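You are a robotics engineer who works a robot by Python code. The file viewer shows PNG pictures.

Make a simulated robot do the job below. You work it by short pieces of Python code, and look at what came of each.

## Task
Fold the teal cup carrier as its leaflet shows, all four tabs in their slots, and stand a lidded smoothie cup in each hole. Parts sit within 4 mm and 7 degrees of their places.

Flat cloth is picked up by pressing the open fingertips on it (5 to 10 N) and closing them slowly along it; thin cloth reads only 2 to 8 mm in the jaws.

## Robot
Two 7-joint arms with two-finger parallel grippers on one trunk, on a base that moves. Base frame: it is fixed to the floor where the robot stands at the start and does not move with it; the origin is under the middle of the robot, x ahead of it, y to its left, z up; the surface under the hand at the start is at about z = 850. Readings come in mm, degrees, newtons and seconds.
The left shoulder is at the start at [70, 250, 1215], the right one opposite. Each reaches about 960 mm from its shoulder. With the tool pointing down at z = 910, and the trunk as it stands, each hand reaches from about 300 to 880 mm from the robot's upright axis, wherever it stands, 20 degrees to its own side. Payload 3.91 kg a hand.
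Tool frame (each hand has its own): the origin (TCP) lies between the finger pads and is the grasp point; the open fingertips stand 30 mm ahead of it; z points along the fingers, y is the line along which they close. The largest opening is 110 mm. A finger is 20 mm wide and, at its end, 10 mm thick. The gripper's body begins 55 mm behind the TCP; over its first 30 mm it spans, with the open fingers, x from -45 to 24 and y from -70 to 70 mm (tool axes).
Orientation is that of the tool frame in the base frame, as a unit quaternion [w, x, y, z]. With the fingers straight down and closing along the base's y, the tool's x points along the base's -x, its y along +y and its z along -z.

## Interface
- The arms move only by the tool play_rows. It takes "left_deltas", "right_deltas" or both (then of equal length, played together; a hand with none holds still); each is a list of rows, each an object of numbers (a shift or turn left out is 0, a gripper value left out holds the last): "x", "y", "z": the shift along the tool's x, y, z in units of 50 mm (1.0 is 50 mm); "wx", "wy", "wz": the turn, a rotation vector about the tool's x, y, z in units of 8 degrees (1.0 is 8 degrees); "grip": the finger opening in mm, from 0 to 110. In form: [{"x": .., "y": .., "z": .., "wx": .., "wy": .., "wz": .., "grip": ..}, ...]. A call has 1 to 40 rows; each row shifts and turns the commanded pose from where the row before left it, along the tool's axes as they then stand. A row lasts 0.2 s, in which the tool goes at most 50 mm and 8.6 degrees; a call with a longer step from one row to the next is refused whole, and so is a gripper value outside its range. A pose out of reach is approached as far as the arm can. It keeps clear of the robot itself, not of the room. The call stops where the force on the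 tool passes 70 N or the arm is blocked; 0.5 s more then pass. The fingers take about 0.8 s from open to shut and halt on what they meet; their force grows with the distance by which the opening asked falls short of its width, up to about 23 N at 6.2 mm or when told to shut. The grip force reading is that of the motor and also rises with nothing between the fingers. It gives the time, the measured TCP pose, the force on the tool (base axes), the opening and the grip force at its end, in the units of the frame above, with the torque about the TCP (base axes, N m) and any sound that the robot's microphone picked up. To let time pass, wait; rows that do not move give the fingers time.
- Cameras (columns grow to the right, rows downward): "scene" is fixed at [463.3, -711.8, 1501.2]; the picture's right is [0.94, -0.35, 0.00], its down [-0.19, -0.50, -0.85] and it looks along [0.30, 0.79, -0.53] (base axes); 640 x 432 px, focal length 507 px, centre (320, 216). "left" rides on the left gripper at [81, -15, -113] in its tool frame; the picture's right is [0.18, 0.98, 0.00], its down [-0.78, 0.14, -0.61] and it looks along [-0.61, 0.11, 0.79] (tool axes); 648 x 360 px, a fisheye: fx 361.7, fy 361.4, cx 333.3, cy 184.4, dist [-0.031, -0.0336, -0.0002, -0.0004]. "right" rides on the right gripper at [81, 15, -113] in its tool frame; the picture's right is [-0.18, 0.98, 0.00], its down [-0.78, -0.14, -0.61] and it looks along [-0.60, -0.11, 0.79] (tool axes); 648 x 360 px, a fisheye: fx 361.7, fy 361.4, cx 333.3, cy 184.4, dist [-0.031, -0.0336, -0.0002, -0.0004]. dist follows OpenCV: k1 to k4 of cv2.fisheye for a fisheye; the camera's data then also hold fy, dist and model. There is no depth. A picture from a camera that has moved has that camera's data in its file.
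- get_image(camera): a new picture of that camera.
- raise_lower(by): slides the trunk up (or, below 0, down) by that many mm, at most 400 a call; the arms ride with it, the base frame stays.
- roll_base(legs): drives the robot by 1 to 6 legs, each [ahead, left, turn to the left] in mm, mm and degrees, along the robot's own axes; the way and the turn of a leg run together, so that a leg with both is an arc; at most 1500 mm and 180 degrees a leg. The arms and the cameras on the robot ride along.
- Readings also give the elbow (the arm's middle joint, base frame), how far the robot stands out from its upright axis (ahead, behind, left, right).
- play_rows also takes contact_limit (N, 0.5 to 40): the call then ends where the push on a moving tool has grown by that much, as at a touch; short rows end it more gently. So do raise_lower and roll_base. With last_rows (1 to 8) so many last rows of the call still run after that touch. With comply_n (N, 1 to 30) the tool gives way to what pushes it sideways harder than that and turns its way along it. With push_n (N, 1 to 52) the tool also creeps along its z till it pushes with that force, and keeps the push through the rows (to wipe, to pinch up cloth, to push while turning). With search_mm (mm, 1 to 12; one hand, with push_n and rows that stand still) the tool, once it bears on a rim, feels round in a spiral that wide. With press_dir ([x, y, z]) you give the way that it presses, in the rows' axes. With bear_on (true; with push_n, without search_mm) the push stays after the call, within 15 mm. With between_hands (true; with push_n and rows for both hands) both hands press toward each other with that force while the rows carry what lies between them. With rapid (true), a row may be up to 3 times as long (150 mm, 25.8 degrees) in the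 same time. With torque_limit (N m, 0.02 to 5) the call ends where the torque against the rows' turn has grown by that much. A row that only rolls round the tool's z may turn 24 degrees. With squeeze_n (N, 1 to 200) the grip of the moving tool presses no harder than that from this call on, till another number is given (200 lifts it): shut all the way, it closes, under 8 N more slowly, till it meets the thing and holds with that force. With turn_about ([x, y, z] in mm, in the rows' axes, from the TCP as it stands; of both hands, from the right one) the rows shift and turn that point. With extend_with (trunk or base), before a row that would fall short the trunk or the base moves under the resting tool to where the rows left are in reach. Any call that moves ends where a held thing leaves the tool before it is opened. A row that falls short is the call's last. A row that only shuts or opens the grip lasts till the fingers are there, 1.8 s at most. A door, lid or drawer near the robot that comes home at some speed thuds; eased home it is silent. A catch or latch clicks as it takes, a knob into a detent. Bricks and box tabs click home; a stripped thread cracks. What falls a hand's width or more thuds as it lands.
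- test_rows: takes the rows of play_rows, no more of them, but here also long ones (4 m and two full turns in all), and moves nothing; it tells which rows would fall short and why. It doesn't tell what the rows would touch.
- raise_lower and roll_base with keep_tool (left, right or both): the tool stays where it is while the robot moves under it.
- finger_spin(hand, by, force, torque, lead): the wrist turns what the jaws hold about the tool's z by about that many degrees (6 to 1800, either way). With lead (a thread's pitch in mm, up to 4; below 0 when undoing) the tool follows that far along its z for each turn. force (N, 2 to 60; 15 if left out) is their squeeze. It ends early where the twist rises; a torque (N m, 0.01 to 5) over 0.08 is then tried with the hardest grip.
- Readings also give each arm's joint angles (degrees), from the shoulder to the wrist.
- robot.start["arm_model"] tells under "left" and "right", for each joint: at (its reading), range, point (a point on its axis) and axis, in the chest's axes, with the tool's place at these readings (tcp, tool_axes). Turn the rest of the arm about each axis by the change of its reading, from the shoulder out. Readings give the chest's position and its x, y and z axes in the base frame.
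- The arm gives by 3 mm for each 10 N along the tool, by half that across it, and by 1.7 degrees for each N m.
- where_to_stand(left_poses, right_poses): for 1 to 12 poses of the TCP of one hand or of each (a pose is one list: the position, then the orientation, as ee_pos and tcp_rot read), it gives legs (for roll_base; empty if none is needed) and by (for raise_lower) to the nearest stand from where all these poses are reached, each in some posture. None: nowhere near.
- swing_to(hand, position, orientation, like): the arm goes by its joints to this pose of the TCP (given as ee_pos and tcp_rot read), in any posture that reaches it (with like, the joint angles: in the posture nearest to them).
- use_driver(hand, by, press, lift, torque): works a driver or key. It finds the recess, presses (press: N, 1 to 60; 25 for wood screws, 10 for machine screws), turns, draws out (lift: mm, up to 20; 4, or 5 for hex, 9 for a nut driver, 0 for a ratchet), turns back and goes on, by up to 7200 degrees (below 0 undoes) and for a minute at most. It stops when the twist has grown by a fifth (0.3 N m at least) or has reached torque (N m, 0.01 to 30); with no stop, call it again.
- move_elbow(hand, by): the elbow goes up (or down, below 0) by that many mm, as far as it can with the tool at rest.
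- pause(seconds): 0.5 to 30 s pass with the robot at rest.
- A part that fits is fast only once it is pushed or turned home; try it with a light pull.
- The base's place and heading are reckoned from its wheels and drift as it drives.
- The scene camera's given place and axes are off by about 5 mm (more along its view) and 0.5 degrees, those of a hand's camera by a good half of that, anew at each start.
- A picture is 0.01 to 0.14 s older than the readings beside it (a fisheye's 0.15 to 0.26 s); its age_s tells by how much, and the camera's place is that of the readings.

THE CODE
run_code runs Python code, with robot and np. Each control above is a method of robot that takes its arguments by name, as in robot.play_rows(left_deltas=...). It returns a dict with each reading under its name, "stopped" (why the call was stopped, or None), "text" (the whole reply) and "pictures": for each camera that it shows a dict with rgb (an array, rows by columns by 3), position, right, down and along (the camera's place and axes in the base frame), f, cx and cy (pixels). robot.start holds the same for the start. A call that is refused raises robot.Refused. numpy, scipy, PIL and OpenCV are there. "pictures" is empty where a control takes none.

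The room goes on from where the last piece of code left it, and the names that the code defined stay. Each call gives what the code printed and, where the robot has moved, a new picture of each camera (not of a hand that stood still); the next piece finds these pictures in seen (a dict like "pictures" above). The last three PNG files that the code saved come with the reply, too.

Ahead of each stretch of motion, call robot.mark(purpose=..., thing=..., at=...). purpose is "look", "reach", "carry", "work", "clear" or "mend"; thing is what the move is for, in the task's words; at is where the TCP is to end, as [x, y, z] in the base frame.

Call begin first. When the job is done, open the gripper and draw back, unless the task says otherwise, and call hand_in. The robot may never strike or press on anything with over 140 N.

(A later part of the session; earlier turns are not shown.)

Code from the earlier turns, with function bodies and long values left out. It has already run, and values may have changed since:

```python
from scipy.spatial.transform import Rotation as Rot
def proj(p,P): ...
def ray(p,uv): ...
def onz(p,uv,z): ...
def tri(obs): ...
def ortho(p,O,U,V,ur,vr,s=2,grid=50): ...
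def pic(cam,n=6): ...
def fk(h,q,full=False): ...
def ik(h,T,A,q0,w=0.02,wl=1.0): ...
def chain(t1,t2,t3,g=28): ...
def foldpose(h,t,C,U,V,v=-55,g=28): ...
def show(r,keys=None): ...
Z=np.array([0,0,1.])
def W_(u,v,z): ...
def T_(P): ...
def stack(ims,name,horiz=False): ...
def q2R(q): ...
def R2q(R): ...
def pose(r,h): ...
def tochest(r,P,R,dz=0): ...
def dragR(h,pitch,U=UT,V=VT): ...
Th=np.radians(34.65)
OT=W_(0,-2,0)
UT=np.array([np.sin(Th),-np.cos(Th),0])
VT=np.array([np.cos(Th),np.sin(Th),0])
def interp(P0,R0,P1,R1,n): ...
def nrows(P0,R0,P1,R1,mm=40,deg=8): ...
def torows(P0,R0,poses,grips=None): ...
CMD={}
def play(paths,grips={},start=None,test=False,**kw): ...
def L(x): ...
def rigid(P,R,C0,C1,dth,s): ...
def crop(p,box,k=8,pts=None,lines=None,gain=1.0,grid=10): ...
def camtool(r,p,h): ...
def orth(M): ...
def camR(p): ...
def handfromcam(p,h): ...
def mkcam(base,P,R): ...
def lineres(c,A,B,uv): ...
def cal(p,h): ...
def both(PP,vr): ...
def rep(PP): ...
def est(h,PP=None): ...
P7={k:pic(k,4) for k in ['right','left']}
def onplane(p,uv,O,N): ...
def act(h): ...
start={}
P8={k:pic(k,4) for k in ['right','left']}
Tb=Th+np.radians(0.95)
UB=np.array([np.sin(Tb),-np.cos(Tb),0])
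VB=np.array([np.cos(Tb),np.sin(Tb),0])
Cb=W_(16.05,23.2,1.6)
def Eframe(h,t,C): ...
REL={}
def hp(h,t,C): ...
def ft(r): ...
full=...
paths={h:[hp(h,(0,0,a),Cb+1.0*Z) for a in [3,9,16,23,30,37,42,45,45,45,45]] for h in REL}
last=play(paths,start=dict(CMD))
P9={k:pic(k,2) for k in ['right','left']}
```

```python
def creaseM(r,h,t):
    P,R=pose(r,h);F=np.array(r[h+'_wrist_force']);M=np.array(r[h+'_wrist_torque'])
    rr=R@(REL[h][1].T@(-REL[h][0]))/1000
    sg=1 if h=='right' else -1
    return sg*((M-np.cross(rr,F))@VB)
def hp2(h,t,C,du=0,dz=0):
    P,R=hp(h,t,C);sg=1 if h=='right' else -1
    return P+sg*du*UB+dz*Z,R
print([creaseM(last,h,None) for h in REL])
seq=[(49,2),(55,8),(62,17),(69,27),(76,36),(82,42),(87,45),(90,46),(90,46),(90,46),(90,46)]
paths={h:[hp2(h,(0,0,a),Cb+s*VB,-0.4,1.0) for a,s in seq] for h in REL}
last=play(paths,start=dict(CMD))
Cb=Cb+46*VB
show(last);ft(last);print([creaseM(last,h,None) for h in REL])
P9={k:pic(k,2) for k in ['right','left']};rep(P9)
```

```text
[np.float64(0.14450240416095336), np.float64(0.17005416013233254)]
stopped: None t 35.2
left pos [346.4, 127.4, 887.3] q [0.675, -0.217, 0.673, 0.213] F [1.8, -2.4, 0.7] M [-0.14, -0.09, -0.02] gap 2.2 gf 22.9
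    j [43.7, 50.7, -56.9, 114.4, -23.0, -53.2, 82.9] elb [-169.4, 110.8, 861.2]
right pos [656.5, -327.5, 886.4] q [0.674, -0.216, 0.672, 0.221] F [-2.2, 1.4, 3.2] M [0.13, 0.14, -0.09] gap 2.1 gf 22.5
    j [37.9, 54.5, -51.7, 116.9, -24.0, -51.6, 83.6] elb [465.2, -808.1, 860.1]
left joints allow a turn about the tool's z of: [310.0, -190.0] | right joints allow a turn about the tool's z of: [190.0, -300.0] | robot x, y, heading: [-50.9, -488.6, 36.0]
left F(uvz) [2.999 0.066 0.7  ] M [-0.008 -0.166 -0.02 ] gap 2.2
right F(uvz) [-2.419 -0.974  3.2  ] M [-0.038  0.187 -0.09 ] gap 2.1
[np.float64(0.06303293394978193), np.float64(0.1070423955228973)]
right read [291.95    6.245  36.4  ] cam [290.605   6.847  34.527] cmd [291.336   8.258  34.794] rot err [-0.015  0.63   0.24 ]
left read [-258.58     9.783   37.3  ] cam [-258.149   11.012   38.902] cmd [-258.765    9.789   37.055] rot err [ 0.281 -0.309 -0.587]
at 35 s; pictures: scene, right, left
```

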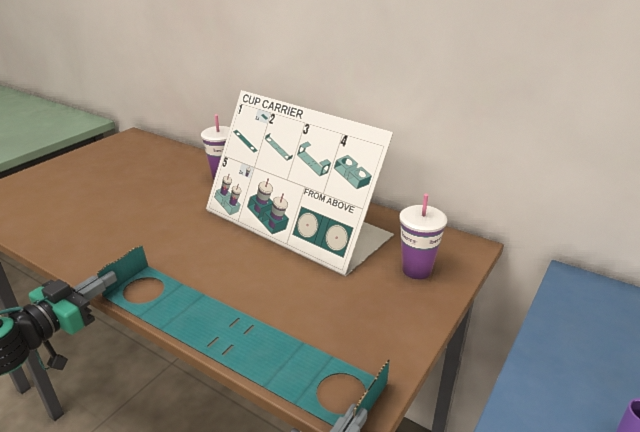

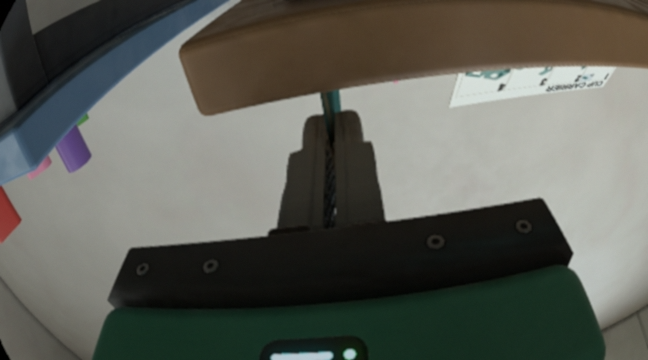

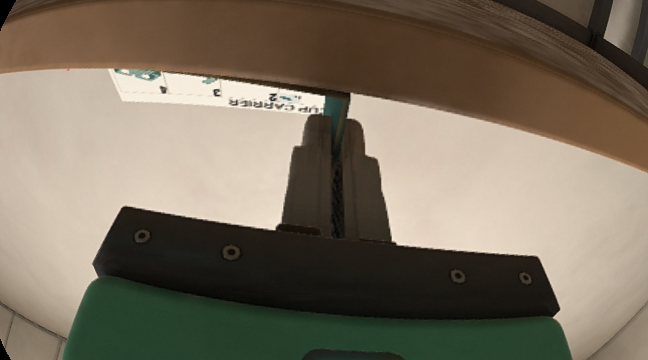

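```python
def meas(tag):
    ft(last);print(tag,'crease M',[round(float(creaseM(last,h,None)),3) for h in REL])
def go(ts,du=-0.7,dz=1.2,still=4,hs=('left','right'),**kw):
    global last
    paths={h:[hp2(h,t,Cb,du,dz) for t in ts]+[hp2(h,ts[-1],Cb,du,dz)]*still for h in hs}
    last=play(paths,start=dict(CMD),**kw)
    if last['stopped']:print('STOP',last['stopped'])
go([(0,0,a) for a in (95,102,109,115,118)]);meas(118)
go([(0,0,a) for a in (113,108)]);meas(108)
```

```text
left F(uvz) [ 2.255  0.23  -0.2  ] M [-0.089 -0.158 -0.03 ] gap 2.2
right F(uvz) [-3.103  0.991  0.2  ] M [ 0.071  0.134 -0.18 ] gap 2.1
118 crease M [0.086, 0.047]
left F(uvz) [0.512 0.371 0.6  ] M [-0.072 -0.084  0.   ] gap 2.2
right F(uvz) [-0.069  0.419  0.   ] M [ 0.07   0.098 -0.2  ] gap 2.2
108 crease M [0.073, 0.095]
at 38 s; pictures: scene, right, left
```

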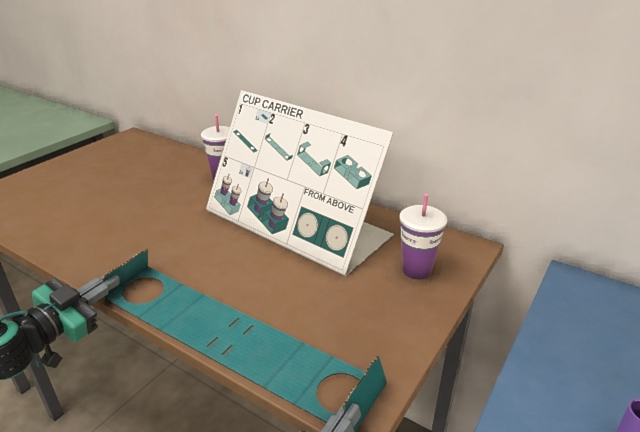

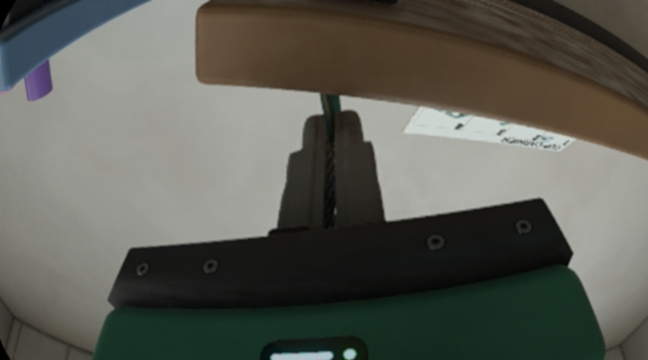

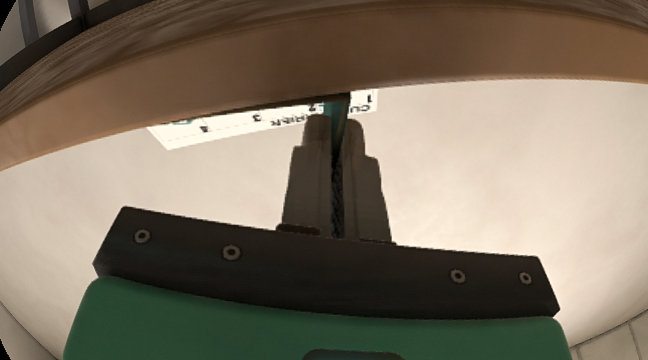

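```python
go([(0,0,a) for a in (102,95,90)],still=7);meas(90)
P9={k:pic(k,2) for k in ['right','left']};rep(P9)
Sc=pic('scene',4)
crop(Sc,(70,230,420,432),4).save('a.png')
```

```text
left F(uvz) [ 0.43  -0.431  0.6  ] M [-0.086 -0.086  0.   ] gap 2.2
right F(uvz) [-0.198 -0.104 -0.3  ] M [ 0.085  0.05  -0.1  ] gap 2.2
90 crease M [0.071, 0.044]
right read [290.028   5.751  36.7  ] cam [289.666   9.221  37.023] cmd [291.036   8.253  34.994] rot err [-0.082  0.502  0.193]
left read [-259.206    8.878   38.1  ] cam [-258.834    9.356   37.428] cmd [-258.465    9.794   37.255] rot err [ 0.229  0.135 -0.315]
at 41 s; pictures: scene, right, left, a.png
```

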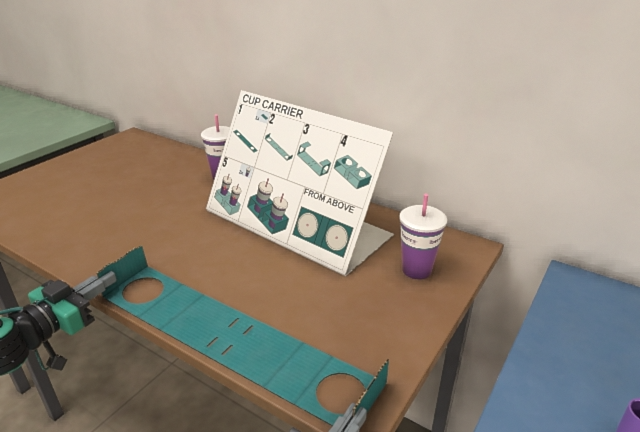

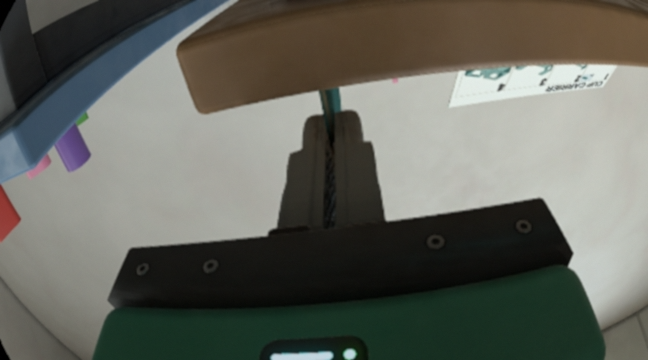

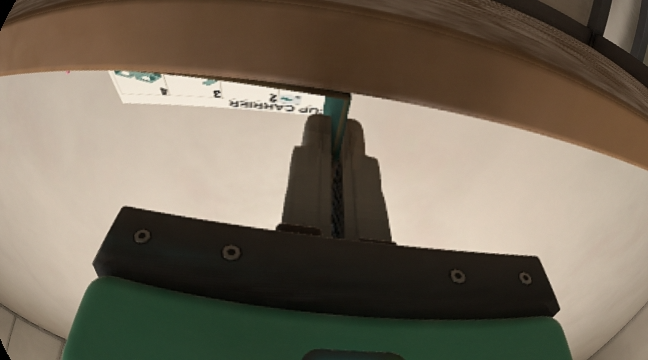

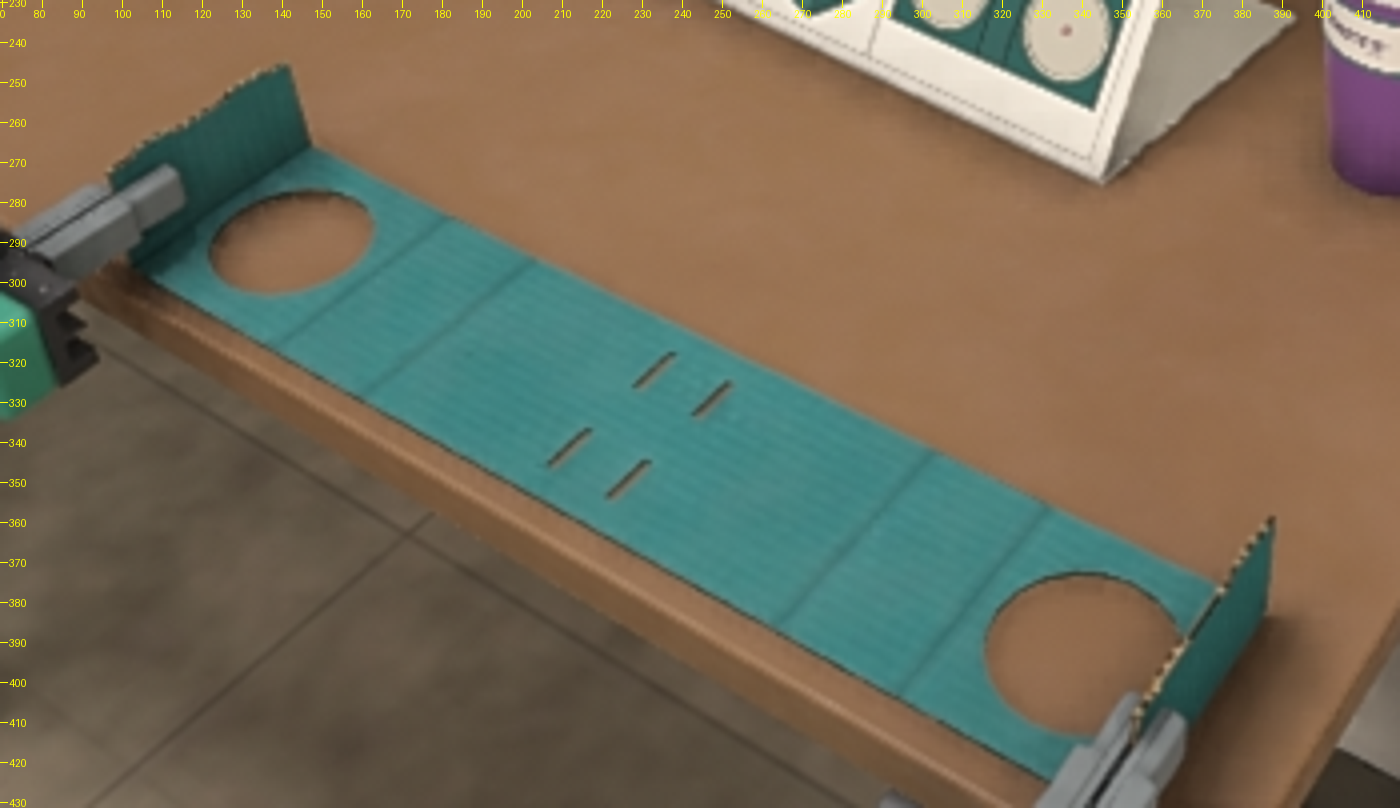

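```python
robot.mark(purpose='work',thing='hole panels of the cup carrier',at=L(hp('right',(0,90,90),Cb)[0]))
go([(0,a,90) for a in (3,8,14,20,26,32,38,43,45)],du=-0.2,dz=0.8,still=3);meas('45')
show(last)
```

```text
left F(uvz) [-3.499 -0.078  1.9  ] M [ 0.063  0.053 -0.19 ] gap 2.2
right F(uvz) [3.454 1.217 2.1  ] M [-0.058 -0.081 -0.26 ] gap 2.2
45 crease M [0.077, 0.046]
stopped: None t 43.0
left pos [376.3, 85.0, 949.8] q [0.539, 0.06, 0.703, 0.461] F [-2.1, 2.8, 1.9] M [0.08, -0.02, -0.19] gap 2.2 gf 23.0
    j [62.0, 48.3, -71.5, 117.4, -15.5, -64.8, 38.6] elb [-113.7, 132.8, 920.2]
right pos [628.1, -286.8, 945.1] q [0.706, -0.458, 0.537, -0.059] F [3.0, -2.1, 2.1] M [-0.1, 0.0, -0.26] gap 2.2 gf 23.1
    j [56.1, 52.6, -65.7, 120.5, -15.9, -63.1, 37.2] elb [507.3, -766.1, 910.3]
left joints allow a turn about the tool's z of: [260.0, -220.0] | right joints allow a turn about the tool's z of: [220.0, -260.0] | robot x, y, heading: [-50.9, -488.5, 36.0]
at 43 s; pictures: scene, right, left
```

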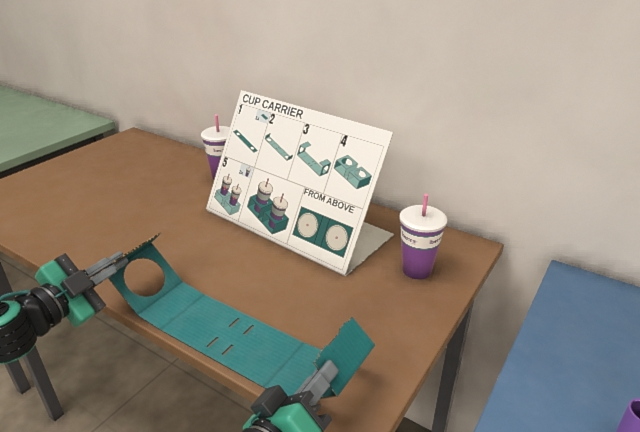

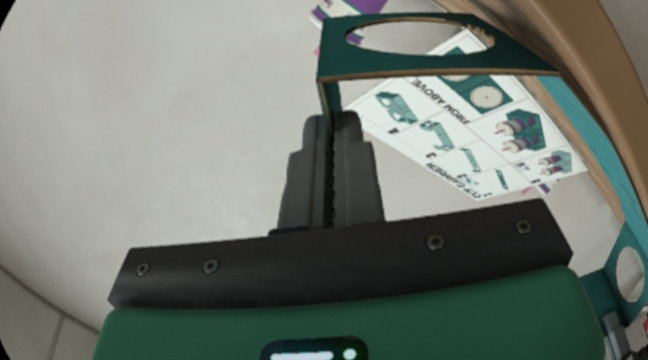

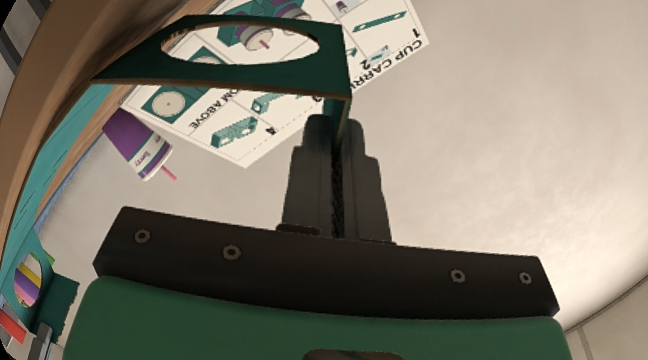

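```python
go([(0,a,90) for a in (49,55,61,67,73,79,84,88,90)],du=0.3,dz=0.6,still=4);meas('90')
show(last)
P10={k:pic(k,3) for k in ['right','left']};rep(P10)
```

```text
left F(uvz) [-1.674 -0.277  1.1  ] M [-0.128 -0.007  0.11 ] gap 2.2
right F(uvz) [ 0.662 -0.105  2.   ] M [ 0.114  0.005 -0.24 ] gap 2.2
90 crease M [0.045, 0.07]
stopped: None t 45.7
left pos [421.2, 16.6, 953.4] q [0.323, 0.32, 0.628, 0.632] F [-1.2, 1.2, 1.1] M [-0.08, 0.1, 0.11] gap 2.2 gf 23.5
    j [74.9, 38.3, -86.6, 115.4, -13.9, -76.4, 0.5] elb [-28.4, 130.1, 962.0]
right pos [581.9, -221.3, 952.5] q [-0.629, 0.63, -0.324, 0.321] F [0.3, -0.6, 2.0] M [0.07, -0.09, -0.24] gap 2.2 gf 23.3
    j [69.6, 43.3, -80.7, 119.1, -14.6, -74.6, -2.8] elb [535.4, -684.7, 941.3]
left joints allow a turn about the tool's z of: [220.0, -240.0] | right joints allow a turn about the tool's z of: [240.0, -220.0] | robot x, y, heading: [-50.9, -488.5, 36.0]
right read [162.171   5.258 102.5  ] cam [160.075   4.936 102.981] cmd [159.76    6.076 102.3  ] rot err [-0.112  0.244 -0.017]
left read [-124.903    8.32   103.4  ] cam [-124.349    9.236  103.178] cmd [-124.929   12.008  102.3  ] rot err [0.183 0.021 0.031]
at 46 s; pictures: scene, right, left
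```

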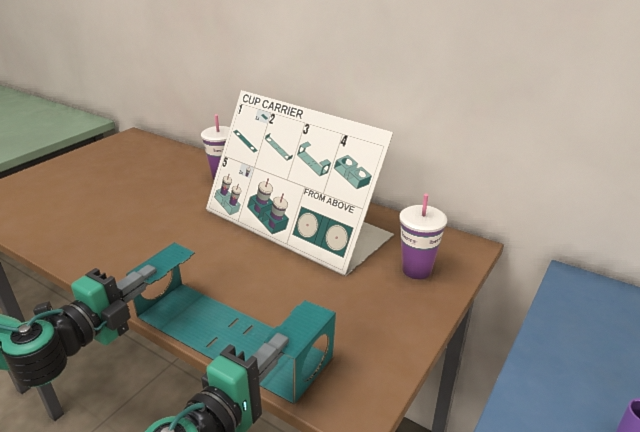

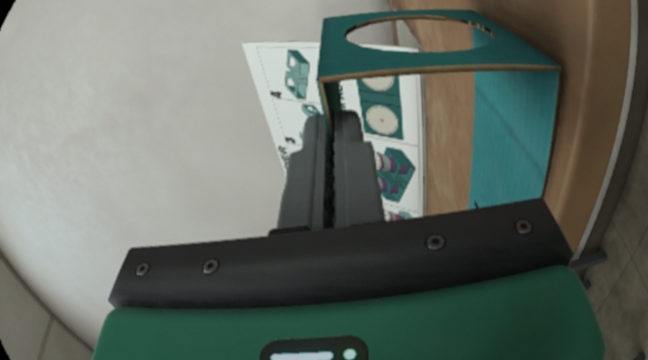

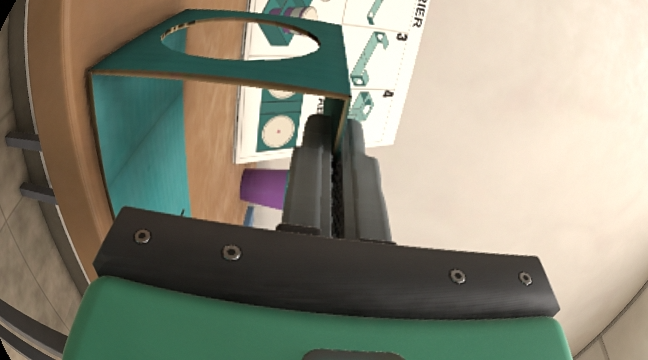

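```python
robot.mark(purpose='clear',thing='left end flap of the cup carrier',at=L(CMD['left'][0]-50*VB+10*Z))
P,R=CMD['left']
paths={'left':[(P,R),(P-3*VB,R),(P-10*VB+2*Z,R),(P-20*VB+5*Z,R),(P-32*VB+8*Z,R),(P-45*VB+10*Z,R)]}
last=play(paths,{'left':[14,30,44,50,50,50]},start=dict(CMD))
show(last);ft(last)
Sc=pic('scene',4)
crop(Sc,(70,200,420,432),4).save('a.png')
```

```text
stopped: None t 47.5
left pos [385.5, -9.2, 964.3] q [0.325, 0.325, 0.628, 0.628] F [-0.9, 0.0, -0.5] M [0.0, -0.01, 0.0] gap 49.9 gf 0.0
    j [74.2, 40.0, -85.7, 123.3, -13.5, -81.8, -1.6] elb [-42.9, 134.0, 960.3]
right pos [580.8, -220.3, 952.5] q [-0.63, 0.631, -0.321, 0.319] F [0.1, -0.9, 1.7] M [0.05, -0.02, 0.02] gap 2.2 gf 22.6
    j [69.7, 43.4, -80.7, 119.1, -14.4, -74.1, -2.8] elb [535.1, -689.3, 942.4]
left joints allow a turn about the tool's z of: [220.0, -240.0] | robot x, y, heading: [-50.9, -488.6, 36.0]
left F(uvz) [-0.524 -0.732 -0.5  ] M [ 0.008 -0.006  0.   ] gap 49.9
right F(uvz) [ 0.79  -0.443  1.7  ] M [0.045 0.029 0.02 ] gap 2.2
at 48 s; pictures: scene, left, a.png
```

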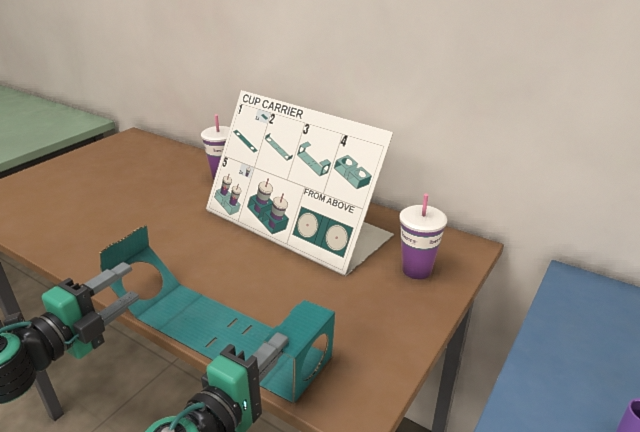

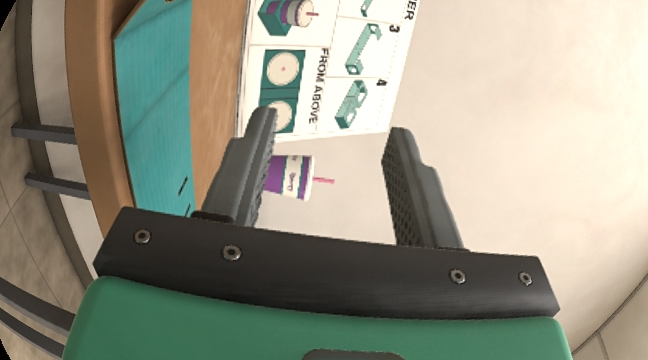

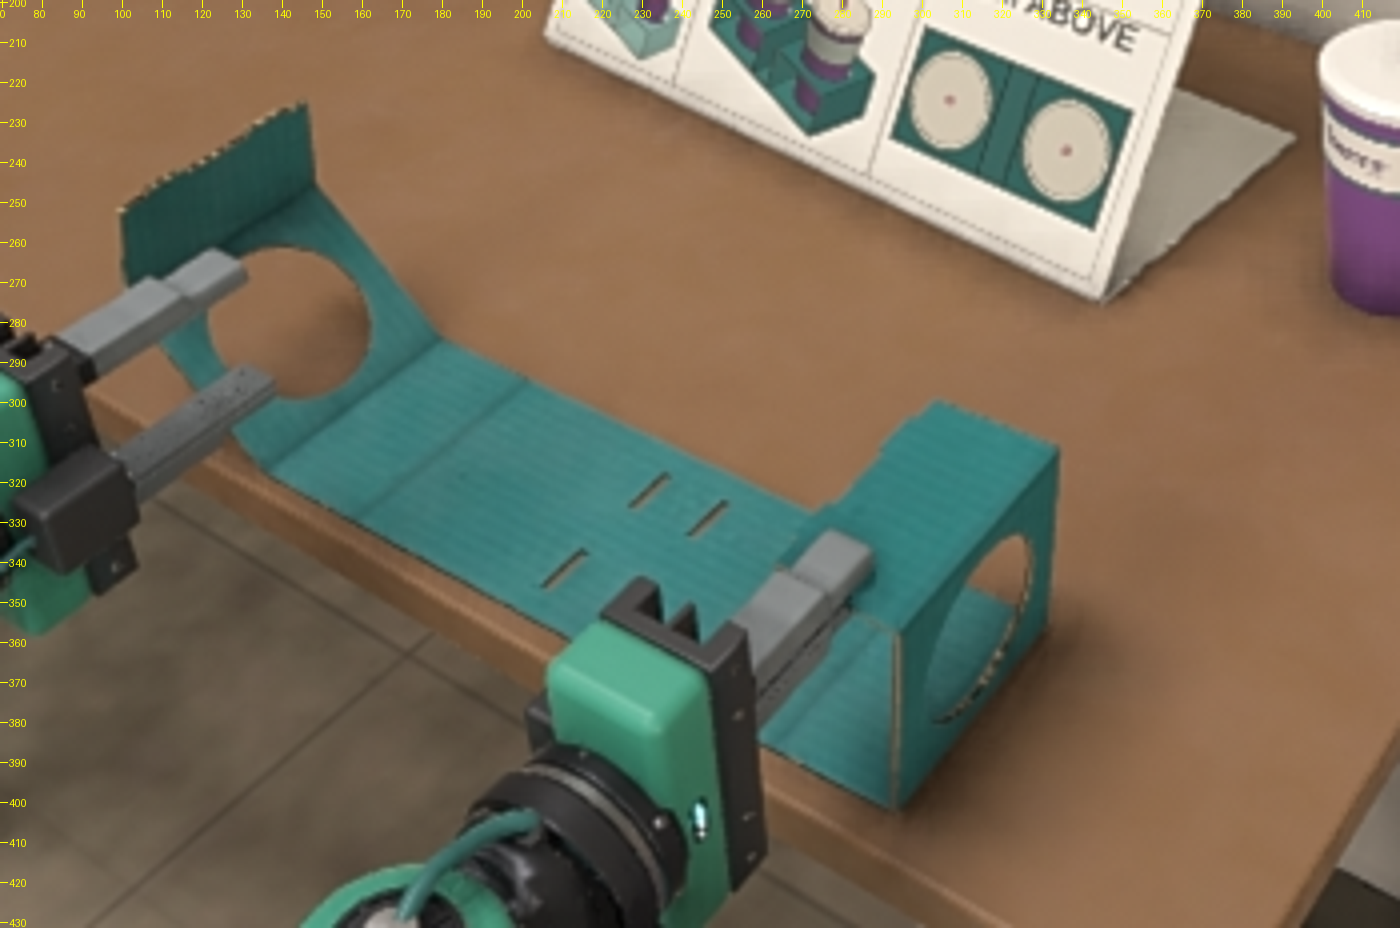

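```python
def downR(pitch,camfar=False,U=None,V=None):
    U=UB if U is None else U;V=VB if V is None else V
    p=np.radians(pitch);z=np.cos(p)*V-np.sin(p)*Z;x=-(np.sin(p)*V+np.cos(p)*Z)
    if camfar:x=-x
    return np.array([x,np.cross(z,x),z]).T
Rh=downR(85);Ph=Cb-70*UB+10*VB;Ph[2]=850+33.5
P0,R0=CMD['left']
ps=interp(P0,R0,Ph+12*Z,Rh,16)
n=len(ps)
ps=[(np.array([p[0],p[1],P0[2]+(Ph[2]+12-P0[2])*((i+1)/n)**2.2]),r) for i,(p,r) in enumerate(ps)]
ps+=[(Ph+7*Z,Rh)]
print(play({'left':ps},start=dict(CMD),test=True)['text'])
robot.mark(purpose='reach',thing='floor panel of the cup carrier',at=L(Ph))
last=play({'left':ps},{'left':50},start=dict(CMD))
show(last)
P11={k:pic(k,4) for k in ['left']};rep(P11)
ortho(cal(P11['left'],'left'),OT+2.7*Z,UT,VT,(-200,200),(-10,150),s=4,grid=20).save('a.png')
```

```text
every row is in reach
stopped: None t 52.0
left pos [517.8, -1.7, 891.1] q [0.041, -0.305, 0.951, 0.015] F [-0.2, -0.9, -0.1] M [0.03, 0.0, 0.0] gap 49.9 gf 0.1
    j [73.5, 4.6, -47.8, 60.3, 48.8, -109.8, 39.1] elb [156.1, 0.1, 945.7]
right pos [581.3, -220.7, 952.3] q [-0.63, 0.631, -0.321, 0.319] F [0.4, -0.8, 0.3] M [0.04, -0.03, -0.05] gap 2.2 gf 23.0
    j [69.5, 43.4, -80.7, 119.1, -14.7, -74.2, -2.7] elb [535.8, -689.8, 941.8]
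left joints allow a turn about the tool's z of: [210.0, -140.0] | robot x, y, heading: [-50.9, -488.5, 36.0]
left read [-54.926  77.383  41.1  ] cam [-54.824  76.672  40.273] cmd [-54.869  78.032  40.5  ] rot err [ 0.119 -0.016 -0.079]
at 52 s; pictures: scene, left, a.png
```

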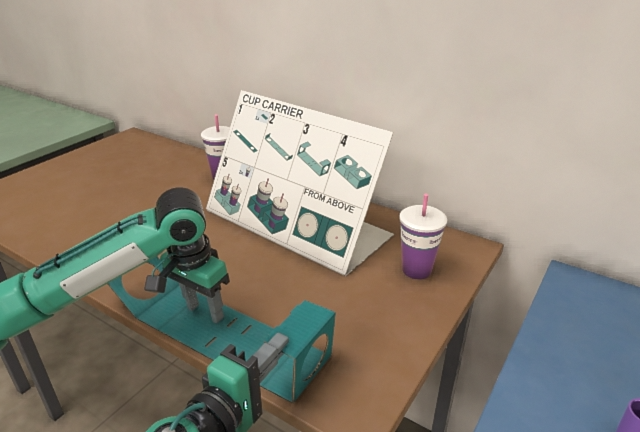

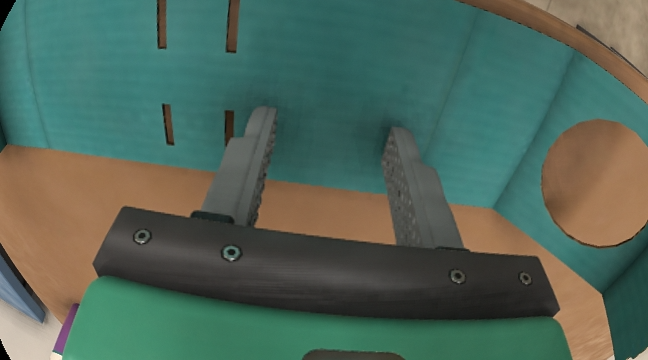

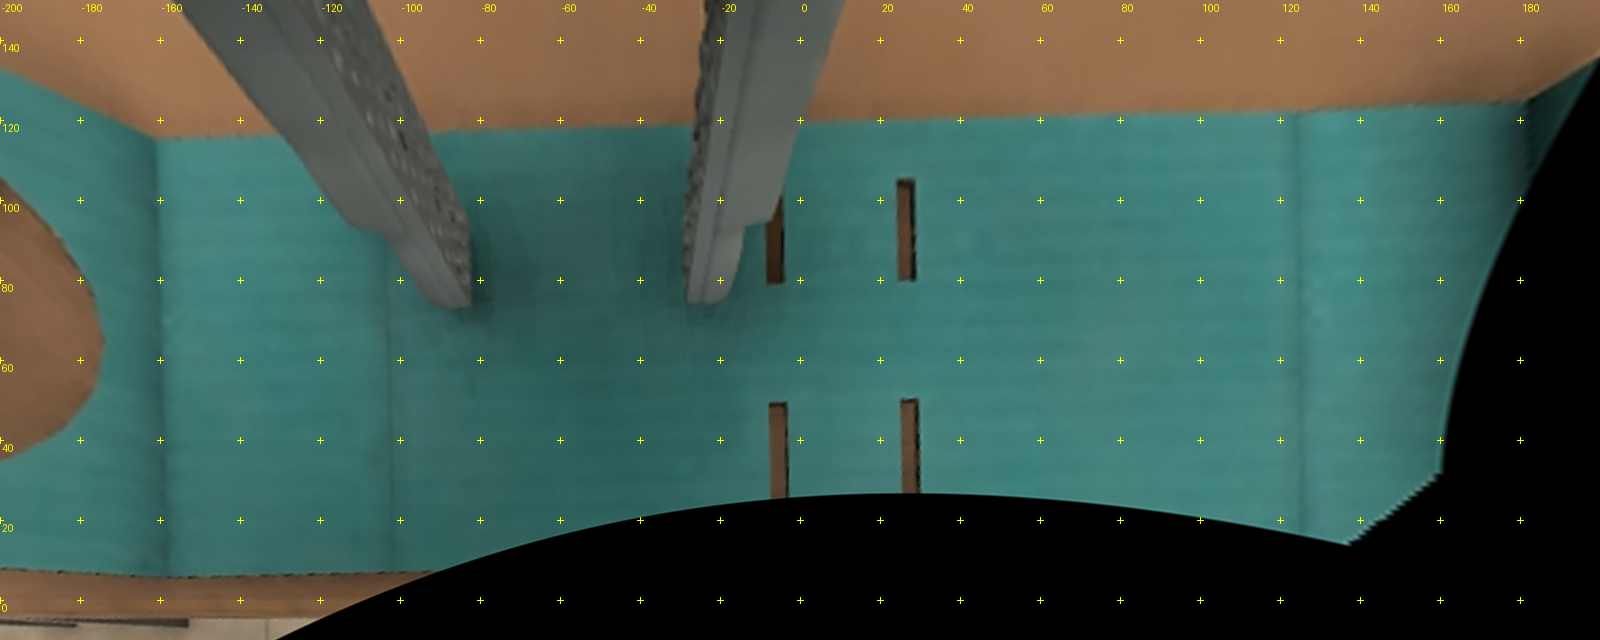

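```python
robot.mark(purpose='work',thing='floor panel of the cup carrier',at=L(Ph-7*VB-3*UB))
P0,R0=CMD['left'];Pn=P0-7*VB-3*UB-4*Z
last=play({'left':[(Pn,R0)]},start=dict(CMD))
last=robot.play_rows(left_deltas=[{'z':0}]*8,push_n=10,bear_on=True)
show(last);ft(last)
P11={k:pic(k,4) for k in ['left','right']};rep(P11)
ortho(cal(P11['left'],'left'),OT+0*Z,UT,VT,(-200,200),(-10,150),s=4,grid=20).save('a.png')
```

```text
stopped: None t 54.4
left pos [511.2, -4.2, 883.5] q [0.042, -0.305, 0.951, 0.013] F [-1.3, -0.3, 10.4] M [-0.01, 0.11, -0.03] gap 49.9 gf 0.0
    j [73.1, 6.0, -49.5, 62.3, 50.8, -109.3, 40.5] elb [149.1, 5.9, 939.6]
right pos [581.0, -220.4, 952.8] q [0.631, -0.63, 0.322, -0.319] F [0.7, 0.2, 0.7] M [0.01, -0.05, -0.06] gap 2.2 gf 23.1
    j [69.8, 43.3, -80.6, 119.1, -14.3, -74.2, -2.9] elb [534.6, -689.7, 941.6]
left joints allow a turn about the tool's z of: [220.0, -140.0] | robot x, y, heading: [-50.9, -488.6, 36.0]
left F(uvz) [-0.513 -1.232 10.4  ] M [-0.095  0.056 -0.03 ] gap 49.9
right F(uvz) [0.245 0.686 0.7  ] M [ 0.046 -0.021 -0.06 ] gap 2.2
left read [-56.622  70.532  33.5  ] cam [-56.741  71.591  34.208] cmd [-57.752  70.983  36.5  ] rot err [ 0.203 -0.005 -0.093]
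right read [160.919   5.029 102.8  ] cam [159.506   6.016 103.237] cmd [159.76    6.076 102.3  ] rot err [-0.1    0.402  0.137]
at 54 s; pictures: scene, left, a.png
```

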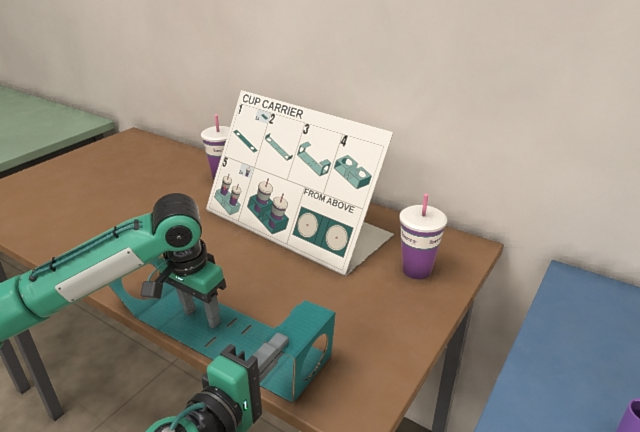

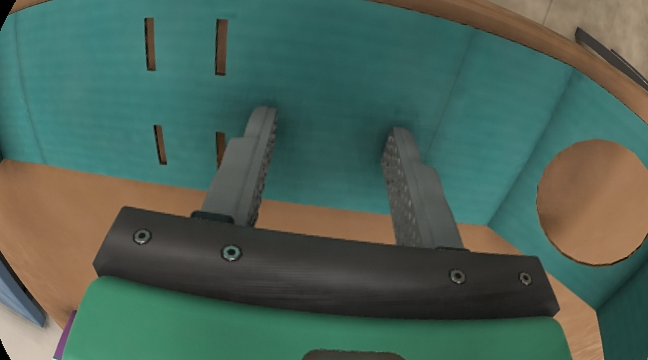

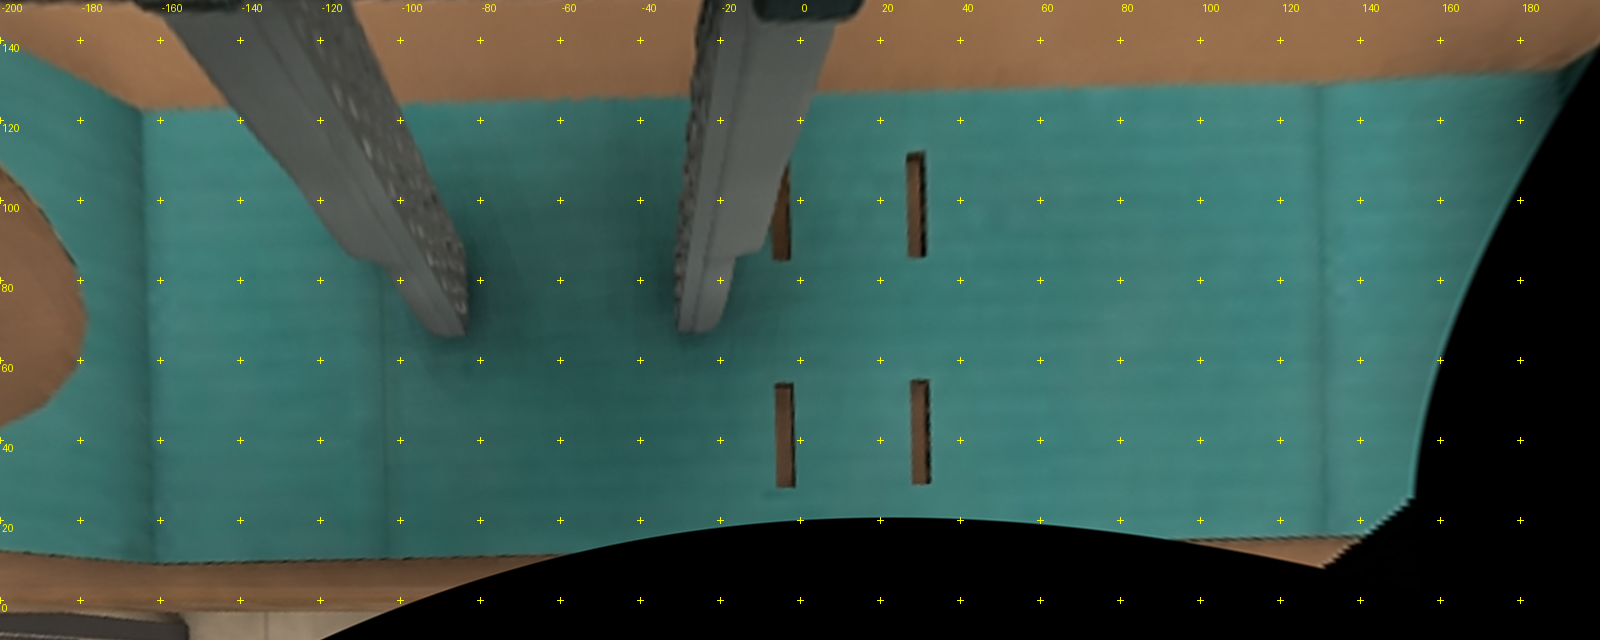

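```python
Cb_old=Cb.copy()
Cb=Cb-3.0*UB
robot.mark(purpose='work',thing='right tabs of the cup carrier',at=L(hp('right',(90,90,90),Cb)[0]))
ts=[2,6,12,18,24,30,36,42,48,54]
paths={'right':[hp2('right',(t,90,90),Cb_old+(Cb-Cb_old)*min(1,t/20),0,0.5) for t in ts]}
last=play(paths,start=dict(CMD))
show(last);ft(last)
if not last['stopped'] and np.linalg.norm(last['right_wrist_force'])<8:
    Pf,Rf=hp('right',(90,90,90),Cb)
    ps=[hp2('right',(t,90,90),Cb,0,0.5) for t in (60,66,72)]
    ps+=interp(*ps[-1],Pf+15*Z,Rf,4)+[(Pf+15*Z,Rf)]*3
    last=play({'right':ps},start=dict(CMD))
    show(last);ft(last)
P12={k:pic(k,4) for k in ['left','right']};rep(P12)
crop(P12['left'],(60,0,290,200),6,gain=1.5).save('a.png')
```

```text
stopped: None t 57.6
left pos [511.3, -4.3, 883.5] q [0.043, -0.305, 0.951, 0.013] F [0.7, -1.8, 8.9] M [-0.04, 0.11, 0.0] gap 49.9 gf 0.0
    j [72.8, 6.2, -49.5, 62.8, 50.7, -109.1, 40.6] elb [147.4, 8.3, 939.0]
right pos [524.2, -142.7, 930.4] q [-0.415, 0.708, -0.003, 0.571] F [1.7, -0.2, 0.1] M [0.23, -0.2, -0.22] gap 2.2 gf 22.9
    j [82.4, 28.6, -98.8, 112.6, -11.7, -85.8, -44.9] elb [542.6, -576.3, 996.9]
right joints allow a turn about the tool's z of: [260.0, -170.0] | robot x, y, heading: [-50.8, -488.5, 36.0]
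left F(uvz) [ 1.871 -0.479  8.9  ] M [-0.113  0.032  0.   ] gap 49.9
right F(uvz) [1.152 1.266 0.1  ] M [ 0.297  0.071 -0.22 ] gap 2.2
stopped: None t 59.8
left pos [511.1, -4.2, 883.5] q [0.043, -0.303, 0.952, 0.013] F [-1.8, -1.7, 9.6] M [-0.04, 0.13, -0.05] gap 49.9 gf 0.0
    j [73.0, 6.1, -49.5, 62.6, 50.8, -109.3, 40.5] elb [149.0, 9.8, 938.3]
right pos [503.5, -114.7, 893.3] q [-0.216, 0.675, 0.217, 0.671] F [1.7, 0.8, -0.7] M [0.09, -0.04, -0.1] gap 2.2 gf 22.7
    j [88.3, 20.7, -111.1, 107.9, -8.7, -89.5, -69.9] elb [529.6, -521.0, 1027.6]
right joints allow a turn about the tool's z of: [290.0, -140.0] | robot x, y, heading: [-50.9, -488.5, 36.0]
left F(uvz) [ 0.334 -2.453  9.6  ] M [-0.129  0.043 -0.05 ] gap 49.9
right F(uvz) [ 0.339  1.848 -0.7  ] M [ 0.085  0.05  -0.1  ] gap 2.2
left read [-56.679  70.45   33.5  ] cam [-56.985  69.142  33.607] cmd [-57.752  70.983  36.5  ] rot err [ 0.284 -0.111 -0.282]
right read [29.902  1.371 43.3  ] cam [28.099  2.329 42.661] cmd [30.271  3.929 42.706] rot err [-0.009  0.26   0.156]
at 60 s; pictures: scene, right, a.png
```

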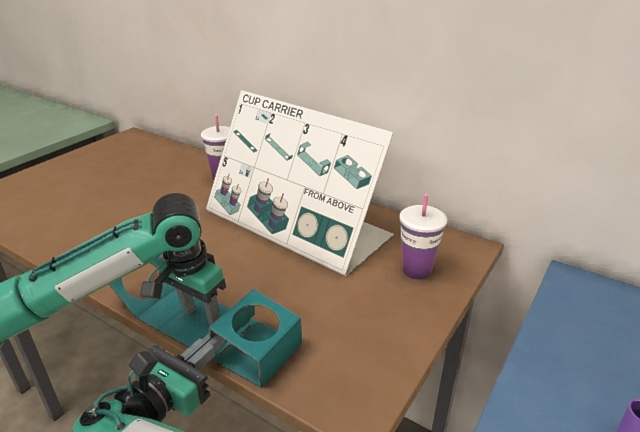

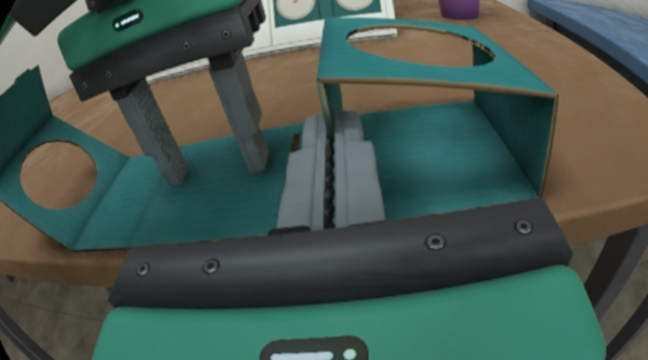

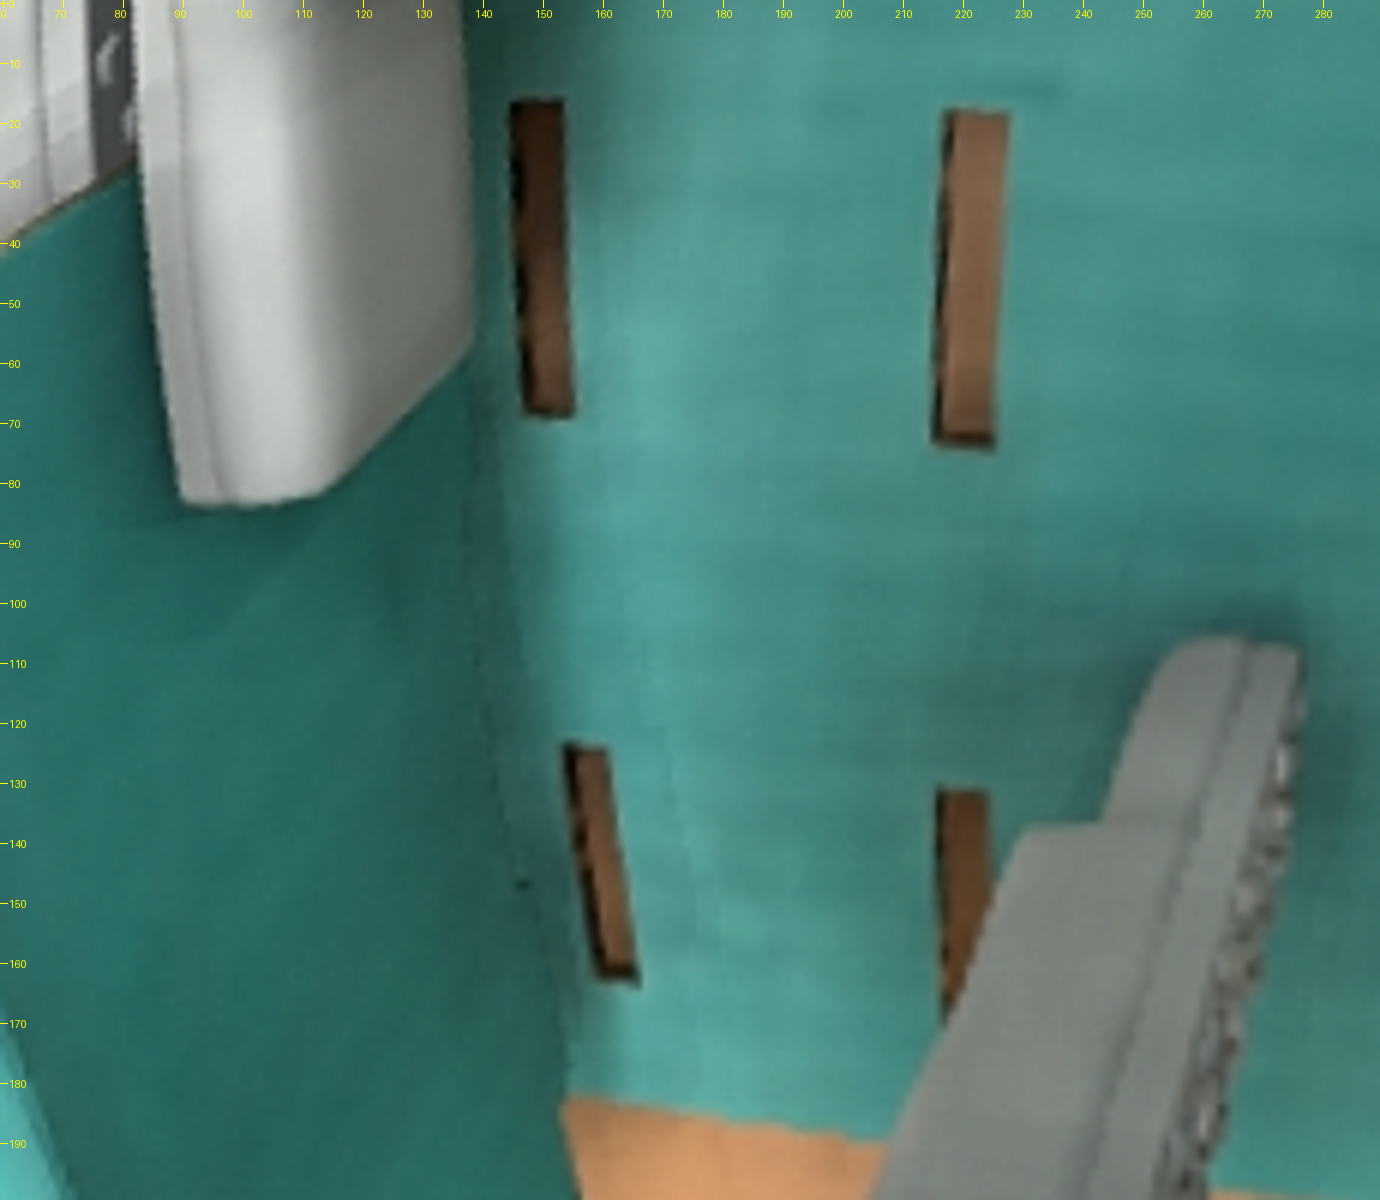

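```python
def enh(p,box,k=6,lo=None,hi=None,ch=1,pts=None,lines=None):
    q=dict(p);g=p['rgb'][...,ch].astype(float)
    x0,y0,x1,y1=box;sub=g[y0:y1,x0:x1]
    lo=np.percentile(sub,2) if lo is None else lo;hi=np.percentile(sub,98) if hi is None else hi
    g=np.clip((g-lo)/(hi-lo),0,1)*255;q['rgb']=np.stack([g]*3,-1).astype(np.uint8)
    return crop(q,box,k,pts,lines)
pl=pic('left',10);pr=pic('right',8)
a=enh(pl,(115,0,185,200),6,lo=35,hi=100)
cr=cal(pr,'right');
b=crop(pr,(260,60,400,200),6,gain=1.6)
stack([a,b],'a.png',True)
ortho(cr,OT+2.7*Z,UT,VT,(-180,160),(-10,150),s=4.5,grid=20).save('b.png')
```

```text
at 60 s; pictures: a.png, b.png
```

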